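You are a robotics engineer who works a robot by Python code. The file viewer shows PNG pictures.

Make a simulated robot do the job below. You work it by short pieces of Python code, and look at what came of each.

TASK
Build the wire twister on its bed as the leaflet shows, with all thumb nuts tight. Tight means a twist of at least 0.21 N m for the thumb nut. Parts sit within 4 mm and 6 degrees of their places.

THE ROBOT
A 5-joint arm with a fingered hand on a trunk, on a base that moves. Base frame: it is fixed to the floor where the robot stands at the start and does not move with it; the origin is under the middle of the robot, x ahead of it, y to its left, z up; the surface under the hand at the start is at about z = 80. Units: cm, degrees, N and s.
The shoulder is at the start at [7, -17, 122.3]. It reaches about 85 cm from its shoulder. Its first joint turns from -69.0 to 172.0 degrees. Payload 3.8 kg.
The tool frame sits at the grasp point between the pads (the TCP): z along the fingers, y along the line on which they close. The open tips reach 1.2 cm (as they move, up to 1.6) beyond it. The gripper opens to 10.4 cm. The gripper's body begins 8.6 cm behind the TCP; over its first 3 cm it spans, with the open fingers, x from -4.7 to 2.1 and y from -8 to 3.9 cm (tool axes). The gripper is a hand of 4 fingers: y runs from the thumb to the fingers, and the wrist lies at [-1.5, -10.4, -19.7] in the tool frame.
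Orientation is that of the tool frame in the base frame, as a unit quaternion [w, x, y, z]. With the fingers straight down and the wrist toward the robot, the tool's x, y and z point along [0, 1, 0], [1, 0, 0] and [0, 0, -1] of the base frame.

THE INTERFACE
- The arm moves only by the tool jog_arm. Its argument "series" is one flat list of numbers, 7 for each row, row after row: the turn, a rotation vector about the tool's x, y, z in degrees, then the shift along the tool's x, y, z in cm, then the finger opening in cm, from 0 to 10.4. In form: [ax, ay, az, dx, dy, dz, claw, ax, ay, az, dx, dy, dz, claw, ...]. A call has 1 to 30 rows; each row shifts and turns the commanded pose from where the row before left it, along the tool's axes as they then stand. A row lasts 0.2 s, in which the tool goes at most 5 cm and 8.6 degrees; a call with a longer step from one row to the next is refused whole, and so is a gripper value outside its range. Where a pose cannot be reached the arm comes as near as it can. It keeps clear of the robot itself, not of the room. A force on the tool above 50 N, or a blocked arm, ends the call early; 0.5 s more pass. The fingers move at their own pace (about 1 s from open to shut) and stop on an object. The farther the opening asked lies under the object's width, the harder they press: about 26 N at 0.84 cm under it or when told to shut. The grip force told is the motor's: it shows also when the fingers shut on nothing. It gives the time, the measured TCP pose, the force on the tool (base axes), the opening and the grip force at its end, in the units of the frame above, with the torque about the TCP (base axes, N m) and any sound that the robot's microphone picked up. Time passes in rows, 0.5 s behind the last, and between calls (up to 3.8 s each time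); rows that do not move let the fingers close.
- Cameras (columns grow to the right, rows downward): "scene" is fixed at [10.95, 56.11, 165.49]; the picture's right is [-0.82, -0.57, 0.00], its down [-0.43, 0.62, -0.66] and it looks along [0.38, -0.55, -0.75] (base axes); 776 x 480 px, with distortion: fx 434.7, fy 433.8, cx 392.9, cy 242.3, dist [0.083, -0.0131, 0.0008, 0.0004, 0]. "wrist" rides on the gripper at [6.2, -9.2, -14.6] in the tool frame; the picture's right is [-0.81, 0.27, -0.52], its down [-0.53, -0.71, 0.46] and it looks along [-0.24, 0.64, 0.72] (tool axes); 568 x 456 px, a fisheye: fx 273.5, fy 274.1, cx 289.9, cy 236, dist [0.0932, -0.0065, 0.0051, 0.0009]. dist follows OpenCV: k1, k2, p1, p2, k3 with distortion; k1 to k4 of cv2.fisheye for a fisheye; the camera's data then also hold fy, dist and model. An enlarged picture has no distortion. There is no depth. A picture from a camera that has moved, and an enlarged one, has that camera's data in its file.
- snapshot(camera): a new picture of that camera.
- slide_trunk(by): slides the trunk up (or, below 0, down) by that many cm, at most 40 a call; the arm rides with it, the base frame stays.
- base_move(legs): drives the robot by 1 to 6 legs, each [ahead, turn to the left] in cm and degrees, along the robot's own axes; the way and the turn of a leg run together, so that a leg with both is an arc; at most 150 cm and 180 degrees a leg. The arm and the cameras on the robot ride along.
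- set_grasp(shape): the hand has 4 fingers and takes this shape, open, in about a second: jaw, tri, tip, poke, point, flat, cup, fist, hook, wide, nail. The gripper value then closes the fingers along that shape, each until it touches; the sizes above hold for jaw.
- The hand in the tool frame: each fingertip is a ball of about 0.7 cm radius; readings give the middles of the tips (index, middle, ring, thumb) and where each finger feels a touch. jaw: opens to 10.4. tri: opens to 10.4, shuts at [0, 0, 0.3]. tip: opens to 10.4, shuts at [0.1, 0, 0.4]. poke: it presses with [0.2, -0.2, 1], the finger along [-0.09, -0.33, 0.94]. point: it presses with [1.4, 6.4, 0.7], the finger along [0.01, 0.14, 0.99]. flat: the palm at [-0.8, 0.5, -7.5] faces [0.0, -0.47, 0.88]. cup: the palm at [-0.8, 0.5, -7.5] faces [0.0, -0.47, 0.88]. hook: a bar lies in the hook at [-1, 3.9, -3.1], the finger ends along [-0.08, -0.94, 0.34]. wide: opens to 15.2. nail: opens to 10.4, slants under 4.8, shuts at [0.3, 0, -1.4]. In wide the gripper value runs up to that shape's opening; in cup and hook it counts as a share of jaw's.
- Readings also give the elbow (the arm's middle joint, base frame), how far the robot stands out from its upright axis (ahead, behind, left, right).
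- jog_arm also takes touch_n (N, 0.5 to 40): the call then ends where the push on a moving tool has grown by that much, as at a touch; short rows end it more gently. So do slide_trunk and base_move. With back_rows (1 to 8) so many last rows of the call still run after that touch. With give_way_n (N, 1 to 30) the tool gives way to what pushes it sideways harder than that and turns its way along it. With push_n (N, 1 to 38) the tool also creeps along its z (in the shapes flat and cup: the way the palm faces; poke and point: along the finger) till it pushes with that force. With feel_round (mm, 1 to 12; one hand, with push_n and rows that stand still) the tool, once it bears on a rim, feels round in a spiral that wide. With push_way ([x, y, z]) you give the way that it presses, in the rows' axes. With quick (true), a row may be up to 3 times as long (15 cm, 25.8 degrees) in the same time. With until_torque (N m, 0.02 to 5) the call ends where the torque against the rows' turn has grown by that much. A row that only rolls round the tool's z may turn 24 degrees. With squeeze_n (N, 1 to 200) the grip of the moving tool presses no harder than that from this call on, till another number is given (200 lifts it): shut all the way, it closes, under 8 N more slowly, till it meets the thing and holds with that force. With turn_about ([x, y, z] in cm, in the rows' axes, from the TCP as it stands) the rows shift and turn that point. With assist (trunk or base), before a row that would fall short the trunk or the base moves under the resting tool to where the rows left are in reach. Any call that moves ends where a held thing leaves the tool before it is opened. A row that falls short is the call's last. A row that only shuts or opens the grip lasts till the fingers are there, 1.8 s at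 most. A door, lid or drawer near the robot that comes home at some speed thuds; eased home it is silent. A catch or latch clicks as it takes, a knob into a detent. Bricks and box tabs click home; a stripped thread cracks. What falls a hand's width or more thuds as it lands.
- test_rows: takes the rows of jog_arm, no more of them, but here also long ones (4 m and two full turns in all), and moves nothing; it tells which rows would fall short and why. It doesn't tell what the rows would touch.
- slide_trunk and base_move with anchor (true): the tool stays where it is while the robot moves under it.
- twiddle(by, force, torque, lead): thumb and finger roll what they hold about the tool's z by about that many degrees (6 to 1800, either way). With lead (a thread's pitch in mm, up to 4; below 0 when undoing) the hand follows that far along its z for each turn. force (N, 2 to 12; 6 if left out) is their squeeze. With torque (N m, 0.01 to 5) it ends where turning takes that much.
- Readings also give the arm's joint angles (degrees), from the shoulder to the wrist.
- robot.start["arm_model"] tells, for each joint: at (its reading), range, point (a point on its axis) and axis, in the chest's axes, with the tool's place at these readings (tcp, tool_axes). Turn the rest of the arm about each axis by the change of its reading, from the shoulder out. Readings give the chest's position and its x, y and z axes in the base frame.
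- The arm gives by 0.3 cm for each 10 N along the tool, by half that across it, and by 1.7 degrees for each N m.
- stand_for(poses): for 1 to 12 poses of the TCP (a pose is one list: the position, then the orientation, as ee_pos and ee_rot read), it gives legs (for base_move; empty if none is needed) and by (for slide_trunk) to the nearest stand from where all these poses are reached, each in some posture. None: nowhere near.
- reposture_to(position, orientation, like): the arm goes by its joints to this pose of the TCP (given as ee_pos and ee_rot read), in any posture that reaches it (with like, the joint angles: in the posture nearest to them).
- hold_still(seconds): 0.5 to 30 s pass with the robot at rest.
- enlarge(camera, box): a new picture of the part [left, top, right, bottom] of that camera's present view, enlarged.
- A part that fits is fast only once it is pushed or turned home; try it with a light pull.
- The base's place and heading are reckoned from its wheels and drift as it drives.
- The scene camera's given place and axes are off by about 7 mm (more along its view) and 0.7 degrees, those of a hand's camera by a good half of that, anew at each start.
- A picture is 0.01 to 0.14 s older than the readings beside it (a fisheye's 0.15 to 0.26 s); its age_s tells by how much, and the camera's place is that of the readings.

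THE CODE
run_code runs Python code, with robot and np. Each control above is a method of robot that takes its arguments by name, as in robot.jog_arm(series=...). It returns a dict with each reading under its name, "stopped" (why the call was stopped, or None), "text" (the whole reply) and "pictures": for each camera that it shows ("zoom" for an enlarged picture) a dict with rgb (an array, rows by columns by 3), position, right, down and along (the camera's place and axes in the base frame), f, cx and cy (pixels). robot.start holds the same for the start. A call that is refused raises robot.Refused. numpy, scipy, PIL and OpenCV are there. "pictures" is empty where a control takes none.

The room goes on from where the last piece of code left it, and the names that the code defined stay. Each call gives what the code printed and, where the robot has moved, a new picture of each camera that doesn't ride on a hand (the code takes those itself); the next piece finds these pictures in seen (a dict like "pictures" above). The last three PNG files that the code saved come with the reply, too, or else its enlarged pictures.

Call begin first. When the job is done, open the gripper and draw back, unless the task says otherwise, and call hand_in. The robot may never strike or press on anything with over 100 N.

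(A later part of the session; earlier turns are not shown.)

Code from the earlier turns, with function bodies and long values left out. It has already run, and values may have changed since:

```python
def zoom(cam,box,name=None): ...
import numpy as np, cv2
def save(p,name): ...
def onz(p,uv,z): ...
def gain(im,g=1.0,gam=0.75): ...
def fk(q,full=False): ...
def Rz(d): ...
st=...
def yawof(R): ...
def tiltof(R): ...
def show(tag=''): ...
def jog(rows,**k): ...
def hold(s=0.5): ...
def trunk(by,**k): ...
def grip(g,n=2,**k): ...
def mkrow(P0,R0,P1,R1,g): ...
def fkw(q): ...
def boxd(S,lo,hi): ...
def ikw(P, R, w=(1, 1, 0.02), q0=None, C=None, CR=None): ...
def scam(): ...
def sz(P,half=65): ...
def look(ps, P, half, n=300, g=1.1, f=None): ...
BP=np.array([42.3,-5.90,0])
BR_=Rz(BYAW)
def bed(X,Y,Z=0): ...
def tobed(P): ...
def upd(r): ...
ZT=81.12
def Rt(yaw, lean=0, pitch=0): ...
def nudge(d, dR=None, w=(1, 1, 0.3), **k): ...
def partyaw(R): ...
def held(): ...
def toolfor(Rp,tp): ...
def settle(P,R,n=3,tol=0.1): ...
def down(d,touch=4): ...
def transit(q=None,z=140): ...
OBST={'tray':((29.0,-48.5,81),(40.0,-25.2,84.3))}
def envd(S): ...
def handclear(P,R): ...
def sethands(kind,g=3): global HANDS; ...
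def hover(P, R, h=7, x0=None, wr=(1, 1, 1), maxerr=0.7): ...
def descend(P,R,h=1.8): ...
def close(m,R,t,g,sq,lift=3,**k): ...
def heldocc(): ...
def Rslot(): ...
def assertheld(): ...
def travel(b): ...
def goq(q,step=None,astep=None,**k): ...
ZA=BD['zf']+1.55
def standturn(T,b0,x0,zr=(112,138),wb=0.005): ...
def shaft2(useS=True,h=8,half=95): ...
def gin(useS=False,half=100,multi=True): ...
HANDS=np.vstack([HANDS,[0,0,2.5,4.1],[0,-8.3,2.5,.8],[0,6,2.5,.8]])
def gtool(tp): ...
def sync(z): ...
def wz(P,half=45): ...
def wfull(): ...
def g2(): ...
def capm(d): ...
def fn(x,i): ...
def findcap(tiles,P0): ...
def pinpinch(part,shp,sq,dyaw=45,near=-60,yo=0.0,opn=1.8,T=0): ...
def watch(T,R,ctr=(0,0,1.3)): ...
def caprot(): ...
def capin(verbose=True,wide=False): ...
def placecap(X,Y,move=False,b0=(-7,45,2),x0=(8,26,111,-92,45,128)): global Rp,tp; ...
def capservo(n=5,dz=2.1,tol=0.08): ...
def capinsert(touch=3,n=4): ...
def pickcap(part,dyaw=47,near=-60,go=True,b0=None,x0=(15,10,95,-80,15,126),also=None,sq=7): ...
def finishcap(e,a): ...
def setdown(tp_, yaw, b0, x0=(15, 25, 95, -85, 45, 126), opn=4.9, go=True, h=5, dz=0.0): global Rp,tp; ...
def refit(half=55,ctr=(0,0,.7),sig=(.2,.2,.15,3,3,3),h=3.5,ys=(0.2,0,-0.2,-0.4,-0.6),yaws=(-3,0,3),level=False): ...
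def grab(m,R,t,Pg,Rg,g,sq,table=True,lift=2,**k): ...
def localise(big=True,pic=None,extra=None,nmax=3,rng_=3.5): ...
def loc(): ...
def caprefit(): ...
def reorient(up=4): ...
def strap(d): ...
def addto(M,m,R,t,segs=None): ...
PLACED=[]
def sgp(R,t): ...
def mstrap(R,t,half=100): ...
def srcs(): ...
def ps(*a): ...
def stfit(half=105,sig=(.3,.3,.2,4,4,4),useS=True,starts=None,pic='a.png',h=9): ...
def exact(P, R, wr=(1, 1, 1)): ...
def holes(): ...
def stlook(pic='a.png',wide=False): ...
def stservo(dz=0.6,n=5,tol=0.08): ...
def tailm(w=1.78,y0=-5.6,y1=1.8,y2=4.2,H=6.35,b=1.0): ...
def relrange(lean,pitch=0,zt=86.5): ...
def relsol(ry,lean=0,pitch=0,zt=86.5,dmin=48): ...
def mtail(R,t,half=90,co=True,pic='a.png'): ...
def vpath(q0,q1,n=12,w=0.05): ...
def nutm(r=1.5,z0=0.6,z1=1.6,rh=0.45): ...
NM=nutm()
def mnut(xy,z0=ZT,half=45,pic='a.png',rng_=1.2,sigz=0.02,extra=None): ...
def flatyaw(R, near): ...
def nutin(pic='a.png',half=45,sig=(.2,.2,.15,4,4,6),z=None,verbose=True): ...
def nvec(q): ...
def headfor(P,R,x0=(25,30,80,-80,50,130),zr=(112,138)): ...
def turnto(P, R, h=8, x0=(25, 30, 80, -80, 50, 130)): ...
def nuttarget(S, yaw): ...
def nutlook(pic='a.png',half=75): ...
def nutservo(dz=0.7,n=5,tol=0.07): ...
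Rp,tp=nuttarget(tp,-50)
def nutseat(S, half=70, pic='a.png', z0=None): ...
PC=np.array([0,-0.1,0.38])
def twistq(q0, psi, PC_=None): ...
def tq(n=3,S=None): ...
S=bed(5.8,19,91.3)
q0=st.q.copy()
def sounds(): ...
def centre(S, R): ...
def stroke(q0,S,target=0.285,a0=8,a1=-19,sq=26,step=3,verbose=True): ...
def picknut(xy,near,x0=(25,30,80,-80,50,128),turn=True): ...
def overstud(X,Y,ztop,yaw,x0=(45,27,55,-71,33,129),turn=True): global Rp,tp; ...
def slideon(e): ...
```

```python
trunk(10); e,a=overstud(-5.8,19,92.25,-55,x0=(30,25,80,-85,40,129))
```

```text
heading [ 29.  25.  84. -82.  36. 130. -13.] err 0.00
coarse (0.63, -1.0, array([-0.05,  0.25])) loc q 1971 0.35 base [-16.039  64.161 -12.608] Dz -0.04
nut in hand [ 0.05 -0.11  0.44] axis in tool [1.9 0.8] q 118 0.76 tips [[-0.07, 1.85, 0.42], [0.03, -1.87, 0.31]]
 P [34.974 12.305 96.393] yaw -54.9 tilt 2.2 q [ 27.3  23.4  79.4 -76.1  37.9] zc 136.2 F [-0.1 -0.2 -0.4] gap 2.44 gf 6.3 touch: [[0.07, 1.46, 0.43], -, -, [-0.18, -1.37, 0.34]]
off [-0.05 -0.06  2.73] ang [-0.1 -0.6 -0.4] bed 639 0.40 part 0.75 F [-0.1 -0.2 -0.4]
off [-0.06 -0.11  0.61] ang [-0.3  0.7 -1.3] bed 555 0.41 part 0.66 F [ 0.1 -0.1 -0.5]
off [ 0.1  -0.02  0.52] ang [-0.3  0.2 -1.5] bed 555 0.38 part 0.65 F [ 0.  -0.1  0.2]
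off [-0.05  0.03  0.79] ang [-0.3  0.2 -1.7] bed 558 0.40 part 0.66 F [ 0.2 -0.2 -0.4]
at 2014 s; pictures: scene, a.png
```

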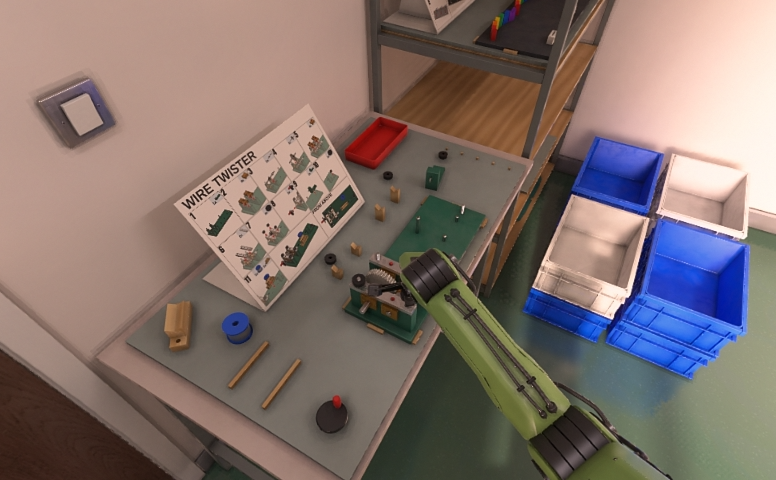

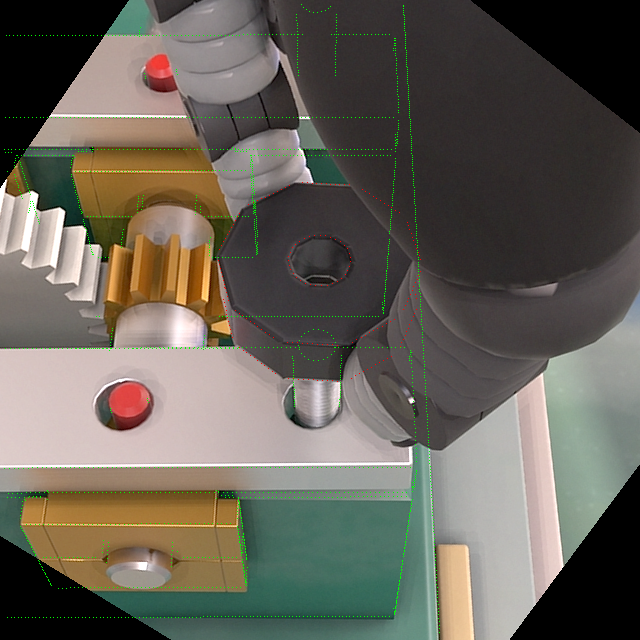

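```python
e,a=slideon(e)
def rundown(X,Y,zseat=90.25,by=1440):
    st.m=None
    for i in range(3):
        r=upd(robot.twiddle(by=by,lead=1.5,force=6,torque=0.15)); show(); hold(); R,t=nutseat(bed(X,Y,zseat+0.1))
        if r['stopped']: break
        by=540
    return R,t
if e[2]<-1.25 and np.hypot(*e[:2])<0.2: rundown(-5.8,19)
```

```text
down: off [-0.14  0.09 -0.85] F [ 0.6 -0.9  0. ] T [ 0.   -0.04  0.03] 
down: off [-0.02  0.12 -1.68] F [ 1.1 -1.6 -0.9] T [-0.01  0.03 -0.02] stop
off [-0.07 -0.1  -1.59] ang [-1.   3.4 -1.8] bed 455 0.39 part 0.60 F [ 0.7 -1.1 -2.2]
 P [34.962 12.624 91.968] yaw -55.7 tilt 2.0 q [ 27.6  23.1  78.9 -76.2  37.8] zc 131.9 F [ 0.1 -0.4 -0. ] gap 2.43 gf 8.9 touch: [[0.0, 1.59, 0.38], -, -, [0.06, -1.22, 0.31]] | fingers rolled: 1009.0 | strokes: 26 | stopped: the wrist has no room to roll
nut at [-5.81 19.   90.37] yaw 10.9 bed 0.42 part 107 0.45
at 2076 s; pictures: scene, a.png
```

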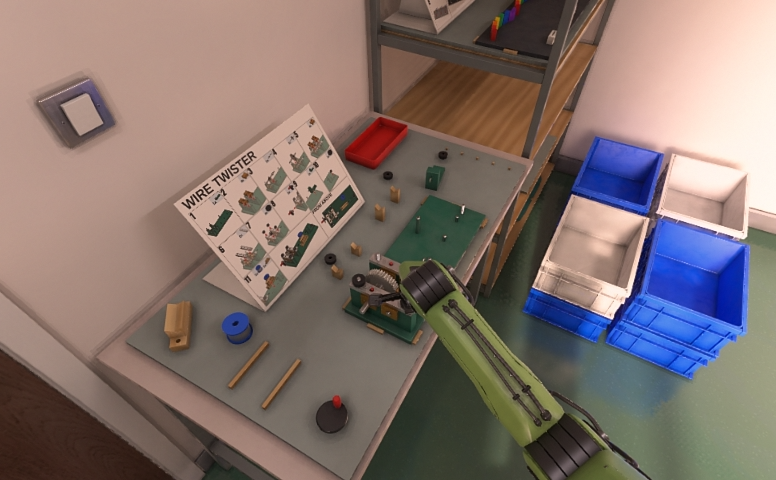

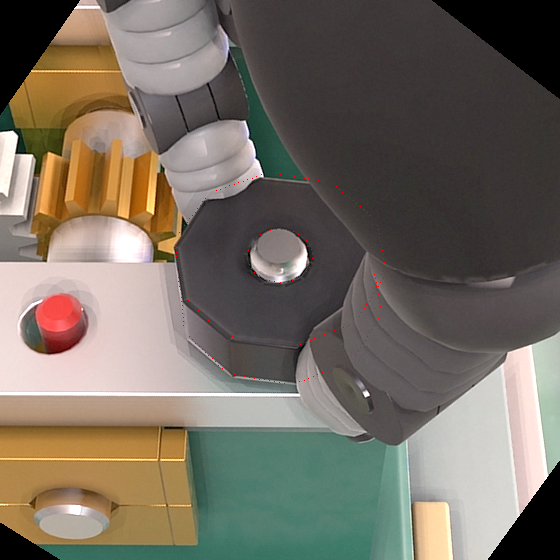

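```python
S=bed(-5.8,19,91.33); q0=st.q.copy(); print([twistq(q0,p)[1:] for p in (8,-19)])
for i in range(4):
    if stroke(q0,S): break
```

```text
[(np.float64(-5.317715305967519), np.float64(8.840083518106266e-14)), (np.float64(17.026456744011092), np.float64(2.3641427066370647e-13))]
nut at [-5.79 19.   90.37] yaw 15.8 bed 0.51 part 128 0.55
   -6 Tz 0.043 F [ 1.9  1.4 -0. ] gap 1.99 gf 26.1 [[0.08, 1.9, 0.44], [-0.1, -1.63, 0.19]]
   -12 Tz 0.122 F [2.2 1.1 0.6] gap 1.89 gf 25.8 [[-0.02, 1.79, 0.42], [-0.07, -1.83, 0.38]]
   -18 Tz 0.114 F [-0.2 -0.6  0.7] gap 1.88 gf 25.7 [[-0.02, 1.79, 0.42], [-0.07, -1.83, 0.38]]
   -24 Tz 0.094 F [ 1.4 -0.8  0.6] gap 1.89 gf 26.1 [[-0.02, 1.79, 0.42], [-0.02, -1.82, 0.29]]
   -27 Tz 0.109 F [ 1.6 -0.3  0.1] gap 1.88 gf 25.9 [[-0.02, 1.79, 0.42], [-0.02, -1.82, 0.29]]
stroke by -27 torques [0.043, 0.122, 0.114, 0.094, 0.109] F [ 1.6 -0.3  0.1] gf 25.9
nut at [-5.77 19.   90.32] yaw -11.9 bed 0.34 part 120 0.50
nut turned (mod 36) 27.7 of 27.0
nut at [-5.78 19.   90.28] yaw -6.3 bed 0.51 part 120 0.57
   -6 Tz 0.100 F [-2.2 -1.9  0.2] gap 2.28 gf 26.1 [[0.22, 1.99, 0.38], [0.15, -1.73, 0.22]]
   -12 Tz 0.055 F [-1.6 -0.8 -0.3] gap 2.23 gf 26.1 [[-0.03, 2.03, 0.46], [0.38, -1.71, 0.3]]
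   -18 Tz 0.118 F [1.7 2.9 0.1] gap 2.23 gf 26.0 [[-0.03, 2.03, 0.46], [0.11, -1.66, 0.25]]
   -24 Tz 0.085 F [ 3.   1.8 -0.1] gap 2.33 gf 25.4 [[0.17, 1.97, 0.36], [-0.03, -1.7, 0.21]]
   -27 Tz 0.137 F [ 2.  -0.1 -0.3] gap 2.33 gf 25.9 [[0.17, 1.97, 0.36], [0.18, -1.76, 0.25]]
stroke by -27 torques [0.1, 0.055, 0.118, 0.085, 0.137] F [ 2.  -0.1 -0.3] gf 25.9
nut at [-5.73 19.01 90.37] yaw 1.7 bed 0.38 part 127 0.47
nut turned (mod 36) 28.0 of 27.0
nut at [-5.74 19.01 90.4 ] yaw 3.3 bed 0.50 part 122 0.61
   -6 Tz 0.034 F [2.4 2.1 0. ] gap 2.16 gf 26.2 [[0.06, 1.82, 0.38], [-0.12, -1.79, 0.19]]
   -12 Tz 0.151 F [1.  1.2 0.4] gap 2.14 gf 25.4 [[0.06, 1.82, 0.38], [-0.05, -1.91, 0.22]]
   -18 Tz 0.190 F [-0.2  0.3  0.1] gap 2.07 gf 25.6 [[0.08, 1.77, 0.4], [0.05, -1.79, 0.32]]
   -21 Tz 0.149 F [-1.  -0.1  0.1] gap 2.1 gf 26.3 [[0.08, 1.77, 0.4], [0.24, -1.82, 0.28]]
   -27 Tz 0.183 F [2.  0.7 0.1] gap 2.12 gf 26.1 [[0.11, 1.83, 0.38], [0.13, -1.88, 0.27]]
stroke by -27 torques [0.034, 0.151, 0.19, 0.149, 0.183] F [2.  0.7 0.1] gf 26.1
nut at [-5.75 19.01 90.33] yaw 17.9 bed 0.32 part 127 0.54
nut turned (mod 36) 21.4 of 27.0
nut at [-5.82 19.   90.35] yaw -16.7 bed 0.57 part 125 0.53
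   -6 Tz 0.063 F [-2.9 -0.8  0.2] gap 2.13 gf 25.5 [[0.01, 1.92, 0.48], [-0.08, -1.85, 0.22]]
   -12 Tz 0.144 F [-2.7 -1.8 -0.2] gap 2.07 gf 26.1 [[0.02, 1.79, 0.41], [-0.21, -1.71, 0.19]]
   -18 Tz 0.133 F [-5.7 -1.4  0.2] gap 2.07 gf 26.3 [[0.05, 1.8, 0.42], [-0.18, -1.8, 0.31]]
   -24 Tz 0.179 F [-4.9 -1.1 -0.2] gap 2.11 gf 26.1 [[0.05, 1.8, 0.42], [0.09, -1.74, 0.21]]
   -27 Tz 0.155 F [-4.3 -0.6  0.2] gap 2.1 gf 26.2 [[0.05, 1.8, 0.42], [0.23, -1.67, 0.16]]
stroke by -27 torques [0.063, 0.144, 0.133, 0.179, 0.155] F [-4.3 -0.6  0.2] gf 26.2
nut at [-5.81 18.99 90.35] yaw 8.2 bed 0.40 part 142 0.54
nut turned (mod 36) 11.2 of 27.0
at 2142 s; pictures: scene, a.png
```

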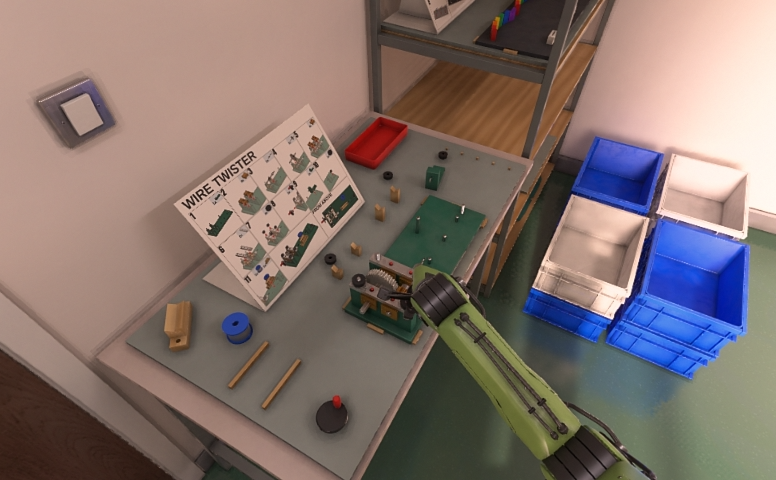

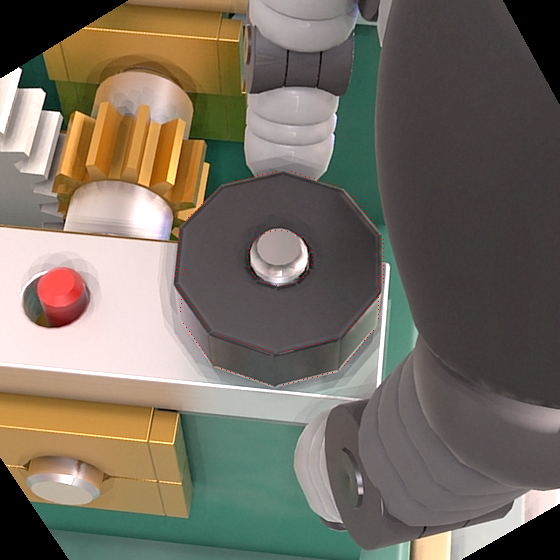

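```python
open('lib42.py','a').write('''
def stroke(q0,S,target=0.285,span=21,sq=26,step=3,verbose=True,phi=4,lo=-6):
    if st.r['grip_force']>2: grip(3.8,3)
    goq(twistq(q0,8)[0]); Rn,tn=nutseat(S-[0,0,1.05],pic=None); y0=partyaw(Rn); yq=yawof(st.CR@fk(q0)[1])
    a0=lo+(y0-phi-yq-lo)%36; goq(twistq(q0,a0)[0]); hold(0.5); Rn,tn=nutseat(S-[0,0,1.05],pic=None); y0=partyaw(Rn)
    for i in range(3):
        d=S-(st.P+st.R@PC)
        if np.linalg.norm(d)>0.09: nudge(d)
    print('start a0 %.0f'%a0,'phase %.1f'%((y0-yawof(st.R)+18)%36-18),'off',(S-(st.P+st.R@PC)).round(2),'tilt %.0f'%tiltof(st.R))
    qs=st.q.copy(); grip(0,1,squeeze_n=sq); grip(0,4); hold(0.5); log=[]; psi=0; done=False; F=st.F; pp,Rp_=fk(qs); yw0=yawof(st.R); span=min(span,a0+22)
    while psi>-span:
        psi=max(psi-(2*step if not log or log[-1]<target-0.12 else step),-span); p,R=fk(twistq(qs,psi)[0]); row=mkrow(pp,Rp_,p,R,0.0); pp,Rp_=p,R
        row[3:6]+=st.R.T@st.DR@np.clip(F*0.018,-0.15,0.15)
        r=jog([row]); snd=sounds(); T0=st.T[2]; Tz,T,F=tq(2,S); log.append(round(float(Tz),3))
        if verbose: print('  ',round(psi),'yaw %.1f'%(yawof(st.R)-yw0),'T0 %.2f Tz %.3f'%(T0,Tz),'F',F.round(1),'off',(st.R.T@(S-(st.P+st.R@PC))).round(2),'gf',st.r['grip_force'],st.tips[[0,3]].tolist())
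        if snd or r['stopped'] or np.linalg.norm(F)>15: print('!!',snd,r['stopped'],F); break
        if Tz>target and np.hypot(*F[:2])<6:
            Tz,T,F=tq(3,S); log.append(round(float(Tz),3))
            if Tz>target-0.02: done=True; break
    print('stroke by %.0f'%psi,'torques',log,'F',F.round(1),'gf',st.r['grip_force'])
    p,R=fk(twistq(qs,psi+3)[0]); jog([mkrow(pp,Rp_,p,R,0.0)]); grip(3.8,3); Rn,tn=nutseat(S-[0,0,1.05]); print('nut turned (mod 36) %.1f of %.1f'%((y0-partyaw(Rn)+6)%36-6,-psi))
    return done
''')
exec(open('lib42.py').read())
S=bed(-5.8,19,91.38); stroke(q0,S)
```

```text
nut at [-5.79 19.   90.29] yaw 6.9 bed 0.51 part 113 0.50
nut at [-5.81 19.   90.38] yaw 8.4 bed 0.58 part 109 0.58
start a0 23 phase 5.5 off [0.05 0.12 0.12] tilt 13
   -6 yaw -5.8 T0 0.04 Tz 0.038 F [ 1.9  1.7 -0.1] off [ 0.06 -0.04 -0.16] gf 26.0 [[-0.03, 1.65, 0.39], [-0.11, -1.87, 0.25]]
   -12 yaw -11.6 T0 0.05 Tz 0.100 F [1.2 2.4 0.2] off [-0.04  0.13 -0.17] gf 26.2 [[0.07, 1.73, 0.36], [-0.17, -1.88, 0.28]]
   -18 yaw -17.6 T0 0.13 Tz 0.194 F [0.4 1.2 0.3] off [-0.13 -0.16 -0.11] gf 26.0 [[-0.04, 1.69, 0.33], [-0.11, -1.9, 0.29]]
   -21 yaw -20.4 T0 0.16 Tz 0.186 F [-2.1 -0.7  0.2] off [-0.13 -0.15 -0.11] gf 25.6 [[-0.01, 1.63, 0.37], [-0.11, -1.9, 0.29]]
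stroke by -21 torques [0.038, 0.1, 0.194, 0.186] F [-2.1 -0.7  0.2] gf 25.6
nut at [-5.8  18.99 90.35] yaw -1.4 bed 0.55 part 114 0.51
nut turned (mod 36) 9.8 of 21.0
at 2158 s; pictures: scene, a.png
```

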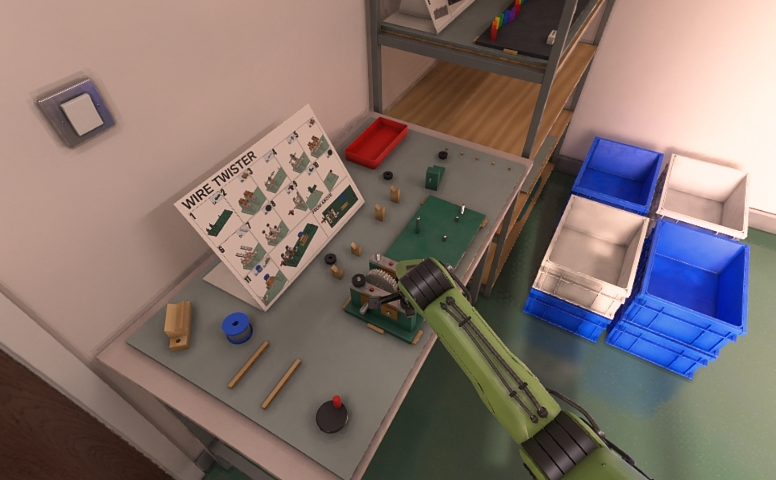

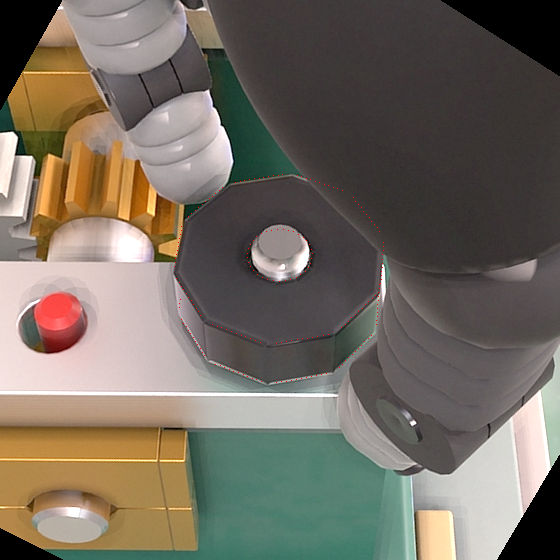

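```python
for i in range(2):
    if stroke(q0,S,span=40,lo=0): break
```

```text
nut at [-5.79 18.99 90.28] yaw -3.2 bed 0.52 part 123 0.51
nut at [-5.79 19.   90.4 ] yaw 0.5 bed 0.43 part 112 0.49
start a0 13 phase 7.6 off [0.04 0.02 0.02] tilt 6
   -6 yaw -5.8 T0 0.01 Tz 0.036 F [ 1.  -0.5  0. ] off [ 0.02 -0.07 -0.1 ] gf 26.2 [[-0.05, 1.75, 0.33], [-0.18, -1.75, 0.39]]
   -12 yaw -11.6 T0 0.11 Tz 0.122 F [0.7 0.9 0.2] off [ 0.01 -0.09 -0.1 ] gf 26.0 [[0.1, 1.71, 0.38], [-0.22, -1.75, 0.33]]
   -18 yaw -17.4 T0 0.22 Tz 0.193 F [-0.4 -0.9  1.3] off [ 0.03 -0.17  0.06] gf 26.2 [[0.1, 1.86, 0.42], [0.07, -1.82, 0.19]]
   -21 yaw -20.6 T0 0.21 Tz 0.209 F [-1.7 -1.5  1.2] off [ 0.01 -0.18  0.06] gf 25.9 [[0.1, 1.86, 0.42], [0.07, -1.82, 0.19]]
   -24 yaw -23.5 T0 0.27 Tz 0.249 F [-0.8 -0.2 -0.4] off [ 0.02 -0.06 -0.07] gf 25.8 [[0.13, 1.74, 0.43], [0.14, -1.91, 0.23]]
   -27 yaw -26.3 T0 0.33 Tz 0.319 F [-0.5  0.8 -0.1] off [-0.   -0.09 -0.07] gf 26.4 [[0.13, 1.74, 0.43], [0.04, -1.85, 0.18]]
stroke by -27 torques [0.036, 0.122, 0.193, 0.209, 0.249, 0.319, 0.319] F [-0.6  0.5  0. ] gf 26.4
nut at [-5.81 19.   90.43] yaw -15.6 bed 0.46 part 125 0.53
nut turned (mod 36) 16.1 of 27.0
at 2180 s; pictures: scene, a.png
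```

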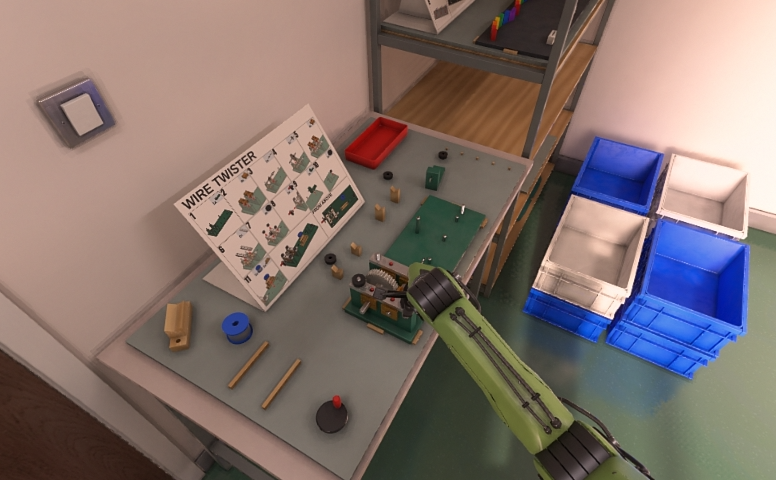

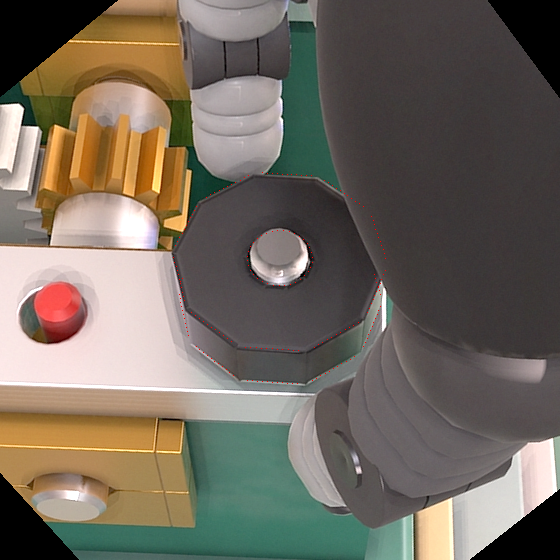

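```python
trunk(8); PLACED.append((NM,np.eye(3),bed(-5.8,19,90.25))); transit()
sc=scam(); print(onz(sc,(266,310),ZT),onz(sc,(364,203),ZT))
s=sz([60,5,82],45); c=look(s,[60,5,82],9,800); save(c['rgb'],'a.png'); cs_=c
for yw in (-10,-50,-85): print(yw,headfor(np.array([61,6,82.6]),Rt(yw)))
for X in (5.8,-5.8): print(headfor(bed(X,11,92),Rt(-55)))
```

```text
[64.108 25.87  81.12 ] [ 66.71  -15.202  81.12 ]
-10 (array([ 73.238,  11.262,  20.   , -53.921,  -9.333, 112.   , -13.214]), np.float64(17.0733510327731))
-50 (array([ 65.649,  45.549,  20.   , -56.524,  27.078, 112.   ,  13.982]), np.float64(6.741322755301448))
-85 (array([ 52.526,  63.577,  20.   , -70.107,  64.1  , 112.   ,  30.998]), np.float64(8.049151110512412))
(array([ 57.184,  33.182,  30.652, -59.056,  29.538, 126.362,  -1.864]), np.float64(0.000843336592815011))
(array([ 43.524,  21.294,  58.757, -70.195,  25.957, 128.621, -18.735]), np.float64(0.00024672938133557044))
at 2185 s; pictures: scene, a.png
```

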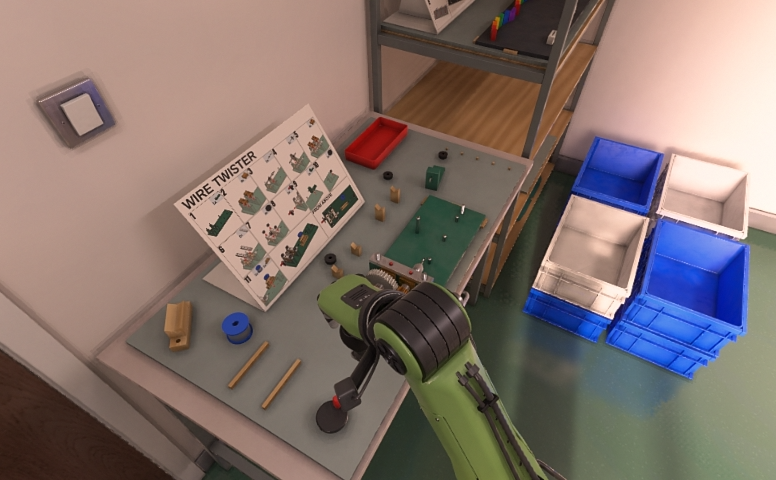

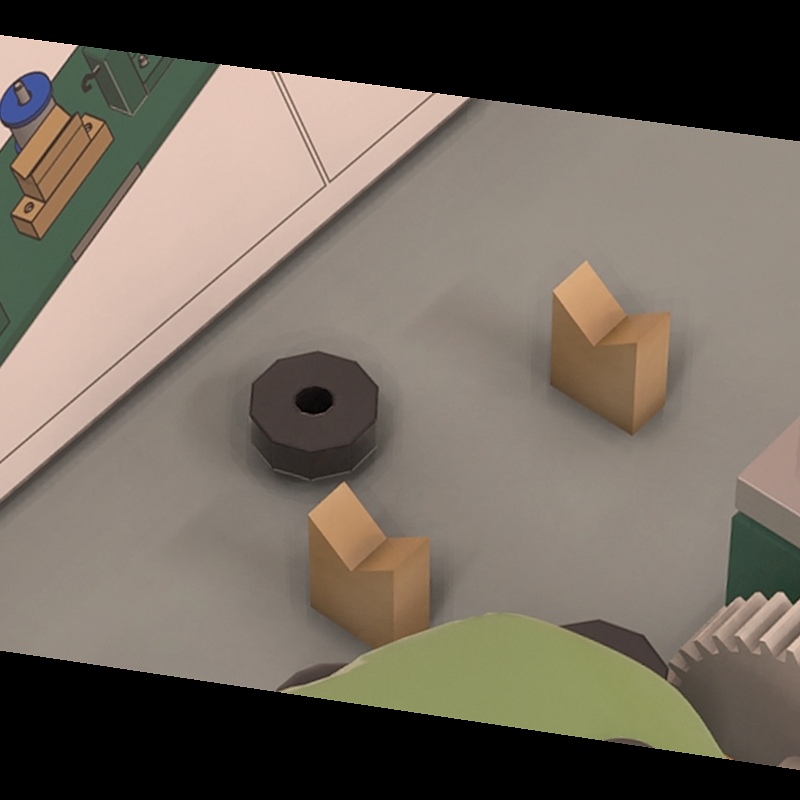

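```python
print('nut',onz(c,(314,400),ZT+1.6))
for a in [(552,385),(632,435),(667,405),(310,607)]: print(onz(c,a,ZT))
for h in (3,3.2): print([onz(c,a,ZT+h).round(2).tolist() for a in [(553,291),(637,343),(670,312),(586,261),(308,514),(394,572),(430,538),(344,482)]])
print('leaf foot',onz(c,(0,500),ZT),onz(c,(472,98),ZT))
print(onz(sc,(176,204),ZT+27),onz(sc,(308,105),ZT+27))
```

```text
nut [60.924  6.783 82.72 ]
[58.342  1.722 81.12 ]
[56.03   1.546 81.12 ]
[56.064  0.334 81.12 ]
[57.746 10.118 81.12 ]
[[58.51, 1.62, 84.12], [56.12, 1.44, 84.12], [56.22, 0.25, 84.12], [58.6, 0.44, 84.12], [57.88, 9.99, 84.12], [55.44, 9.83, 84.12], [55.54, 8.63, 84.12], [57.95, 8.81, 84.12]]
[[58.39, 1.75, 84.32], [56.01, 1.58, 84.32], [56.1, 0.39, 84.32], [58.48, 0.58, 84.32], [57.76, 10.1, 84.32], [55.33, 9.95, 84.32], [55.43, 8.75, 84.32], [57.84, 8.93, 84.32]]
leaf foot [64.847 12.812 81.12 ] [65.933 -3.566 81.12 ]
[ 77.511  27.549 108.12 ] [ 80.349 -12.975 108.12 ]
at 2185 s; pictures: none, as the robot has not moved
```

```python
def wbox(lo,hi):
    a,b=tobed(np.array(lo,float)),tobed(np.array(hi,float)); return tuple(np.minimum(a,b)),tuple(np.maximum(a,b))
OBST['v1']=wbox((56.06,0.33,81),(58.34,1.75,84.3)); OBST['v2']=wbox((55.45,8.7,81),(57.75,10.12,84.3))
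OBST['v3']=wbox((58.0,-13.3,81),(60.6,-11.6,87)); OBST['v4']=wbox((58.8,-22,81),(61.4,-20.3,87))
OBST['ped2']=((-7.5,9.5,82),(7.5,20.5,92.3))
LP=np.array([65.3,6,ZT]); Ln=Rz(3.8)@np.array([-np.cos(np.radians(27)),0,np.sin(np.radians(27))])
_envd2=envd
def envd(S):
    d=_envd2(S); rel=S[:,:3]-LP; ly=rel@(Rz(3.8)@[0,1,0]); up=rel@np.cross(Ln,Rz(3.8)@[0,1,0])
    d['leaf2']=boxd(np.c_[rel@Ln,ly,np.abs(up),S[:,3]],[-1,-21.3,0],[0,20,31]); return d
sethands('tip',4.0); Pn=np.array([60.92,6.78,82.62])
for yw in range(20,-111,-10):
    print(yw,{k:v for k,v in handclear(Pn,Rt(yw)).items() if k not in('table','ped','leaf')})
```

```text
20 {'gear': (4.5, 14), 'v1': (2.8, 2), 'v2': (2.3, 0), 'ped2': (3.8, 14), 'leaf2': (1.1, 4)}
10 {'gear': (4.8, 14), 'v1': (3.5, 2), 'v2': (1.9, 0), 'ped2': (3.7, 12), 'leaf2': (1.0, 4)}
0 {'v1': (3.9, 19), 'v2': (1.2, 1), 'ped2': (3.5, 12), 'leaf2': (1.0, 4)}
-10 {'v1': (3.5, 19), 'v2': (0.5, 1), 'ped2': (3.4, 12), 'leaf2': (1.1, 4)}
-20 {'gear': (4.8, 12), 'v1': (3.1, 19), 'v2': (-0.1, 1), 'ped2': (3.5, 12), 'leaf2': (1.3, 4)}
-30 {'gear': (4.9, 12), 'v1': (2.9, 19), 'v2': (-0.7, 1), 'ped2': (3.8, 12), 'leaf2': (1.5, 4)}
-40 {'v1': (2.6, 18), 'v2': (-0.8, 1), 'ped2': (4.2, 12), 'leaf2': (1.9, 3)}
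-50 {'v1': (2.1, 18), 'v2': (-0.2, 1), 'ped2': (4.7, 12), 'leaf2': (2.2, 3)}
-60 {'v1': (1.9, 18), 'v2': (0.3, 1), 'leaf2': (2.5, 3)}
-70 {'v1': (1.8, 18), 'v2': (1.0, 1), 'leaf2': (2.9, 3)}
-80 {'v1': (2.0, 18), 'v2': (1.7, 1), 'leaf2': (3.4, 3)}
-90 {'v1': (2.1, 4), 'v2': (2.4, 0), 'leaf2': (3.1, 14)}
-100 {'v1': (1.6, 4), 'v2': (2.5, 19), 'leaf2': (1.7, 14)}
-110 {'v1': (1.3, 4), 'v2': (2.2, 19), 'leaf2': (0.6, 14)}
at 2185 s; pictures: none, as the robot has not moved
```

```python
T=[(Pn,Rt(-85)),(bed(5.8,11,92),Rt(-50)),(bed(-5.8,11,92),Rt(-50))]
sp,Y=standturn(T,(0,50,0),(25,30,70,-85,60,128))
travel(np.r_[sp,Y[0][6]]); grip(4.1,2,squeeze_n=7)
x=hover(Pn,Rt(-85),h=8,x0=Y[0][:6]); hold(); show(); N3=mnut(Pn,half=55); print(flatyaw(N3[0],-85))
w=wfull(); save(cv2.resize(np.array(w['rgb'],np.uint8),None,fx=1.5,fy=1.5),'b.png')
```

```text
spot [-5.955 46.885] [[29.0, 43.0, 51.0, -85.0, 86.0, 126.0, 25.0], [19.0, 27.0, 95.0, -88.0, 45.0, 130.0, -3.0], [8.0, 23.0, 111.0, -90.0, 41.0, 132.0, -12.0]] err [0.001 0.    0.001]
legs [[0.0, -48.6], [20.2, 0.0], [0.0, 86.6]] clear 19
base at [-6.301 47.2   24.71 ] goal [-5.955 46.885 24.691]
leaf n 762 dx [ 0.134 -0.61   0.    -0.956] med 0.42 base [-6.28  47.305 23.695]
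 P [60.947  6.846 90.49 ] yaw -84.9 tilt 0.1 q [ 30.4  44.   54.5 -89.1  84. ] zc 130.7 F [ 0.1  0.1 -0.2] gap 4.23 gf 0.0 
nut (0.91, -12.0, array([-0.08,  0.56])) [60.871  7.356 81.12 ] yaw -12.2 q 146 0.53
-102.24455803289322
at 2201 s; pictures: scene, a.png, b.png
```

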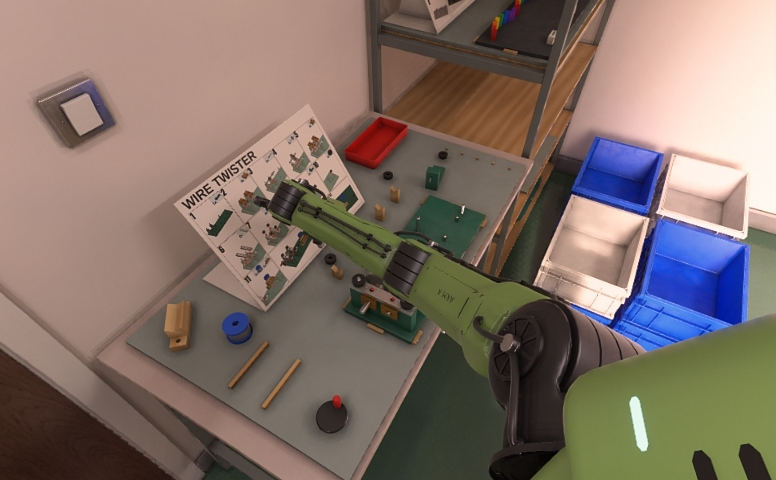

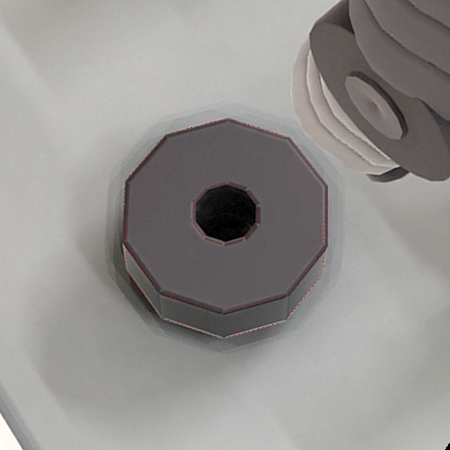

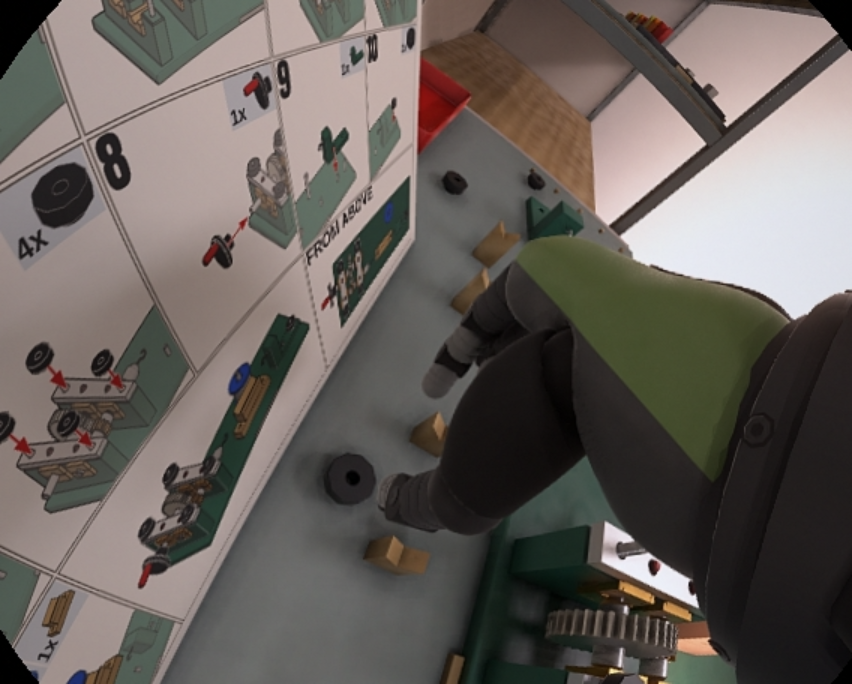

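```python
ims=[]
for box in ([105,40,215,200],[180,20,290,180],[190,110,290,230],[80,200,220,400]):
    z=zoom('wrist',box); im=np.array(z['rgb'],np.uint8); ims.append(cv2.resize(gain(im,1.2),(int(im.shape[1]*700/im.shape[0]),700)))
save(np.hstack(ims[:2]),'a.png'); save(np.hstack(ims[2:]),'b.png')
```

```text
at 2201 s; pictures: a.png, b.png
```

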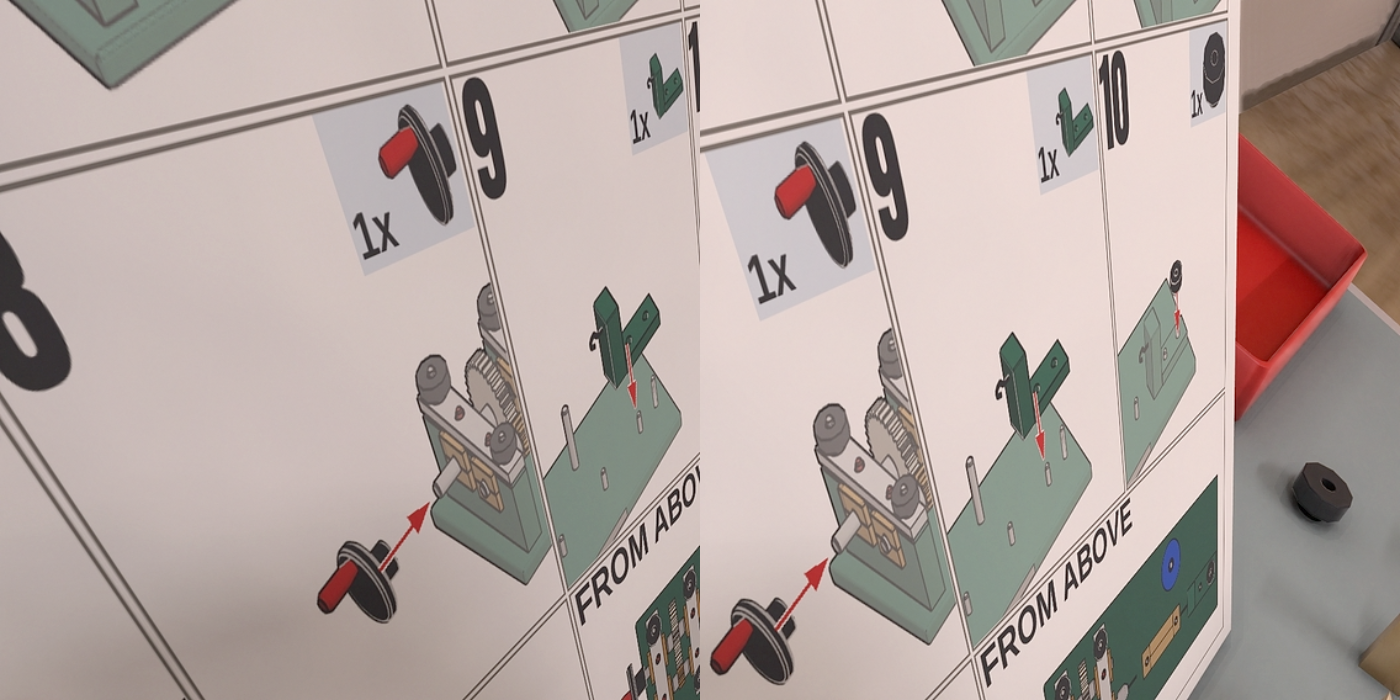

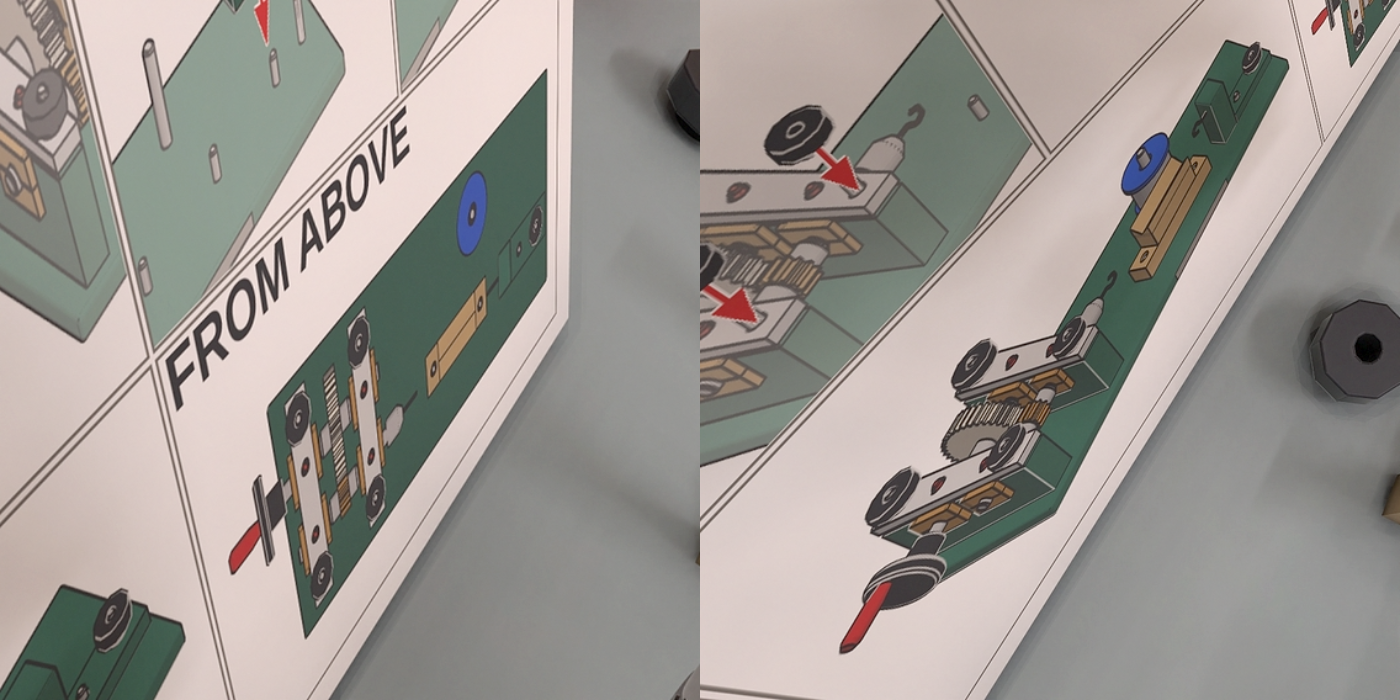

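```python
R,t=N3; Pg=t+[0,0,1.5]; Rg=Rt(-95); print(handclear(Pg-[0,0.56,0],Rg))
x=hover(Pg,Rg,h=6,x0=np.r_[st.q,st.C[2]-8]); hold(); R,t=mnut(t); Pg=t+[0,0,1.5]; show()
descend(Pg,Rg); close(NM,R,t,0.0,7,lift=1.5); hold(1); nutin(pic='b.png'); assertheld()
```

```text
{'table': (0.3, 3), 'leaf': (2.8, 14), 'v1': (1.8, 4), 'v2': (2.6, 0), 'leaf2': (2.4, 14)}
turn 0.8 ahead 2.7 gap -0.0 [[28.0, 43.0, 49.0, -89.0, 94.0, 127.0]] err [0.002]
nut (0.9, -12.0, array([-0.08, -0.16])) [60.829  7.24  81.119] yaw -11.7 q 111 0.67
 P [60.74   7.349 88.687] yaw -95.1 tilt 0.1 q [ 28.1  42.9  48.9 -88.7  94.8] zc 133.2 F [-0.2 -0.6  0.3] gap 4.23 gf 0.1 
grasp err [-0.208 -0.093  0.141] [-0.239 -0.09  -0.312]
closed P [60.602  7.16  82.74 ] yaw -95.3 tilt 0.3 q [ 27.8  43.   48.4 -88.1  95.1] zc 127.5 F [ 0.3 -0.2 -0.2] gap 2.51 gf 6.9 touch: [[0.13, 1.62, 0.45], -, -, [0.0, -1.19, 0.29]]
F [ 0.11 -0.2  -0.42] tips [[0.09, 2.02, 0.43], [-0.92, -0.18, -5.92], [-2.53, -0.37, -6.46], [0.01, -1.89, 0.31]]
nut in hand [0.25 0.1  0.62] axis in tool [ 1.1 -0.8] q 131 0.68 tips [[0.09, 2.02, 0.43], [0.01, -1.89, 0.31]]
at 2215 s; pictures: scene, a.png, b.png
```

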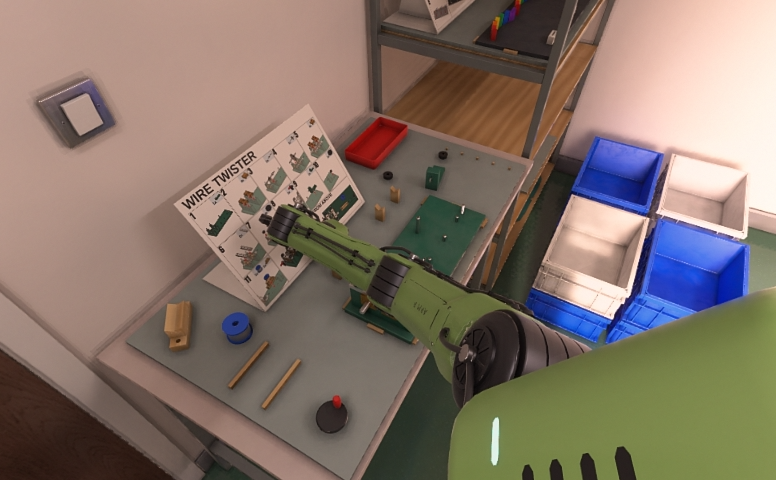

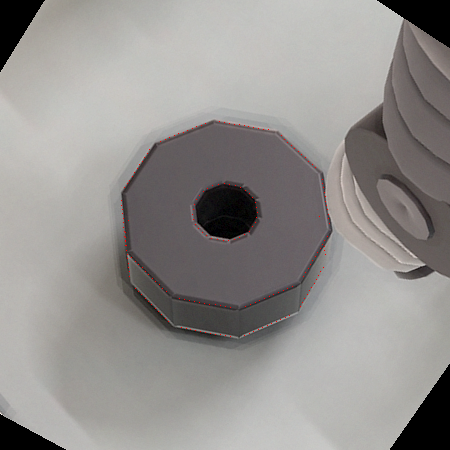

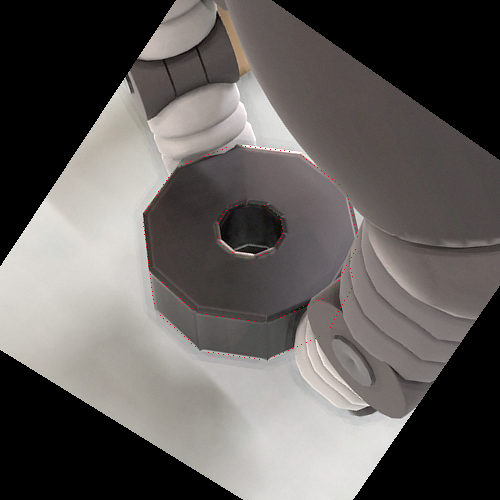

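```python
r=trunk(-1.7,touch_n=2); show(); R,t=held(); grip(4.1,3); st.m=None; hold()
R,t=mnut(t,rng_=0.5); Pg=t+[0,0,1.45]; settle(Pg,st.R,n=3,tol=0.08); print(st.P-Pg)
close(NM,R,t,0.0,7,lift=1.5); hold(1); nutin(pic='b.png'); assertheld()
```

```text
P [60.598  7.04  82.5  ] yaw -95.4 tilt 0.5 q [ 27.9  43.2  49.  -88.7  95. ] zc 127.1 F [0.  0.2 1.2] gap 2.4 gf 6.5 touch: [[0.12, 1.61, 0.34], -, -, [-0.03, -1.21, 0.34]] | stopped: the force on the tool changed by as much as was asked; the commanded pose is now the measured one
nut (0.9, -12.0, array([0.06, 0.22])) [60.86   7.082 81.119] yaw -10.2 q 43 0.79
[-0.078 -0.024  0.011]
closed P [60.755  7.01  82.55 ] yaw -94.6 tilt 0.4 q [ 28.1  43.2  48.6 -88.2  94.1] zc 127.1 F [ 0.  -0.2 -0.1] gap 2.55 gf 6.8 touch: [[0.08, 1.42, 0.37], -, -, [-0.01, -1.4, 0.35]]
F [-0.28 -0.26 -0.54] tips [[-0.06, 1.88, 0.43], [-0.86, -0.33, -5.81], [-2.45, -0.45, -6.46], [0.01, -2.01, 0.27]]
nut in hand [ 0.09 -0.15  0.43] axis in tool [ 1.9 -1.5] q 122 0.65 tips [[0.07, 1.79, 0.31], [-0.11, -1.95, 0.28]]
at 2225 s; pictures: scene, a.png, b.png
```

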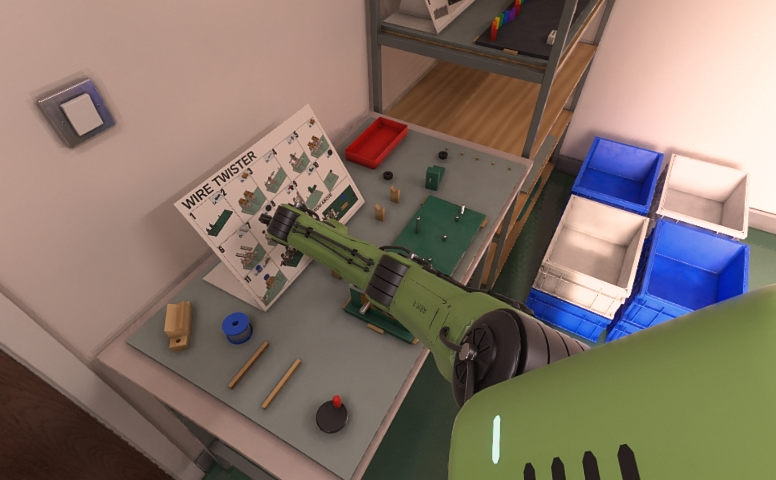

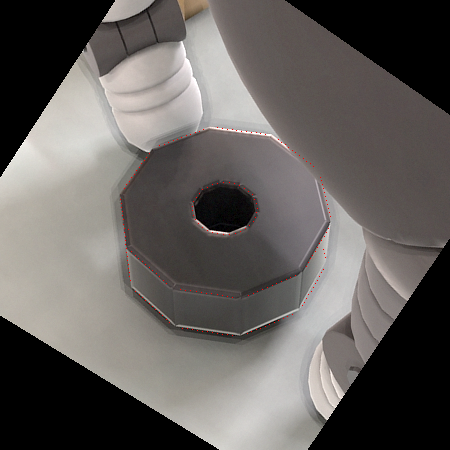

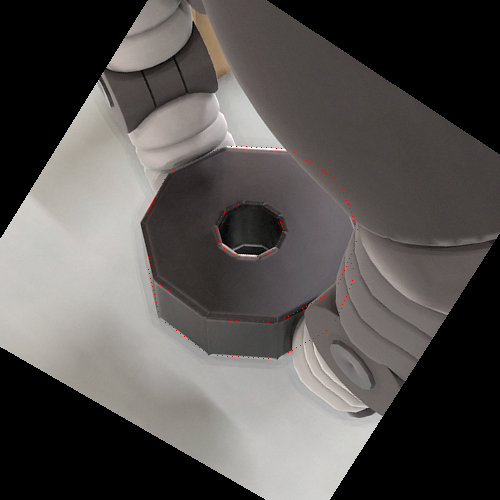

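```python
def gearclear(P,R,g=3.8):
    sethands('tip',g); B=tobed(HANDS[:,:3]@R.T+P) if False else (HANDS[:,:3]@R.T+P-BP)@BR_
    dr=np.maximum(np.hypot(B[:,0]-2.5,B[:,2]-ZA)-3.95,0); dy=np.maximum(np.abs(B[:,1]-15)-0.7,0); d=np.hypot(dr,dy)-HANDS[:,3]; return round(d.min(),2),d.argmin()
print(BP)
for X in (5.8,-5.8): print(X,[(yw,float(gearclear(bed(X,11,91.72),Rt(yw))[0])) for yw in range(10,-121,-10)])
sethands('tip',3.8)
for yw in (-70,-80): y,e=headfor(bed(5.8,11,92),Rt(yw)); print(y.round(0),e,[twistq(y[:5],p)[1:] for p in (25,10,-10,-20)])
```

```text
[42.3 -5.9  0. ]
5.8 [(10, 2.81), (0, 2.24), (-10, 1.6), (-20, 0.99), (-30, 0.47), (-40, 0.09), (-50, -0.03), (-60, 0.11), (-70, 0.2), (-80, 0.34), (-90, 0.59), (-100, 0.91), (-110, 1.27), (-120, 1.65)]
-5.8 [(10, 3.4), (0, 3.75), (-10, 4.15), (-20, 4.58), (-30, 5.02), (-40, 5.46), (-50, 5.88), (-60, 5.52), (-70, 5.1), (-80, 4.68), (-90, 4.26), (-100, 3.86), (-110, 3.35), (-120, 2.88)]
[ 12.  35.  96. -96.  70. 132.   4.] 0.00032120547108514943 [(np.float64(-12.999763994074856), np.float64(5.144528324335362e-14)), (np.float64(-5.68167300354414), np.float64(4.319083921111516e-12)), (np.float64(7.981341486066946), np.float64(5.184611320424462e-14)), (np.float64(20.685448945873773), np.float64(1.469260854299719))]
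[  12.   37.   93. -101.   80.  133.    7.] 0.0004106041229930352 [(np.float64(-12.053054532885948), np.float64(3.5967941283324464e-14)), (np.float64(-5.390317902625254), np.float64(8.833470128624825e-14)), (np.float64(8.885271222573198), np.float64(8.87015440322503e-14)), (np.float64(14.70202346136517), np.float64(2.0123168631427797))]
at 2225 s; pictures: none, as the robot has not moved
```

```python
trunk(14); e,a=overstud(-5.8,11,92.25,-52,x0=(10,23,105,-88,41,131))
if np.hypot(*e[:2])<0.12: e,a=slideon(e)
```

```text
heading [ 12.  18. 111. -92.  35. 132. -19.] err 0.00
coarse (0.68, -0.5, array([-0.5 ,  0.25])) loc q 2195 0.27 base [ -4.085  47.611 -18.522] Dz -0.01
nut in hand [ 0.18 -0.06  0.52] axis in tool [ 2.  -0.9] q 128 0.70 tips [[0.01, 1.9, 0.49], [0.12, -1.99, 0.26]]
 P [35.683  4.392 96.465] yaw -51.9 tilt 1.9 q [ 14.9  18.4 116.  -99.5  34.2] zc 130.8 F [-0.4  0.2  0.1] gap 2.41 gf 7.3 touch: [[0.13, 1.41, 0.39], -, -, [-0.14, -1.44, 0.22]]
off [ 0.05 -0.23  2.61] ang [-0.4  1.1  1.9] bed 507 0.52 part 0.71 F [-0.4  0.2  0.1]
off [ 0.01 -0.08  0.53] ang [ 0.6 -0.1  0.5] bed 468 0.34 part 0.71 F [ 0.5 -0.2  0.1]
off [0.09 0.14 0.93] ang [ 0.4 -0.7  1.3] bed 479 0.53 part 0.75 F [ 0.3 -0.2  0.1]
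off [ 0.05 -0.07  0.59] ang [0.2 0.3 1.4] bed 465 0.45 part 0.72 F [-0.1  0.3 -0.4]
off [-0.15  0.04  0.83] ang [0.2 0.5 1.2] bed 480 0.50 part 0.71 F [-0.2  0.2 -0.2]
at 2247 s; pictures: scene, a.png
```

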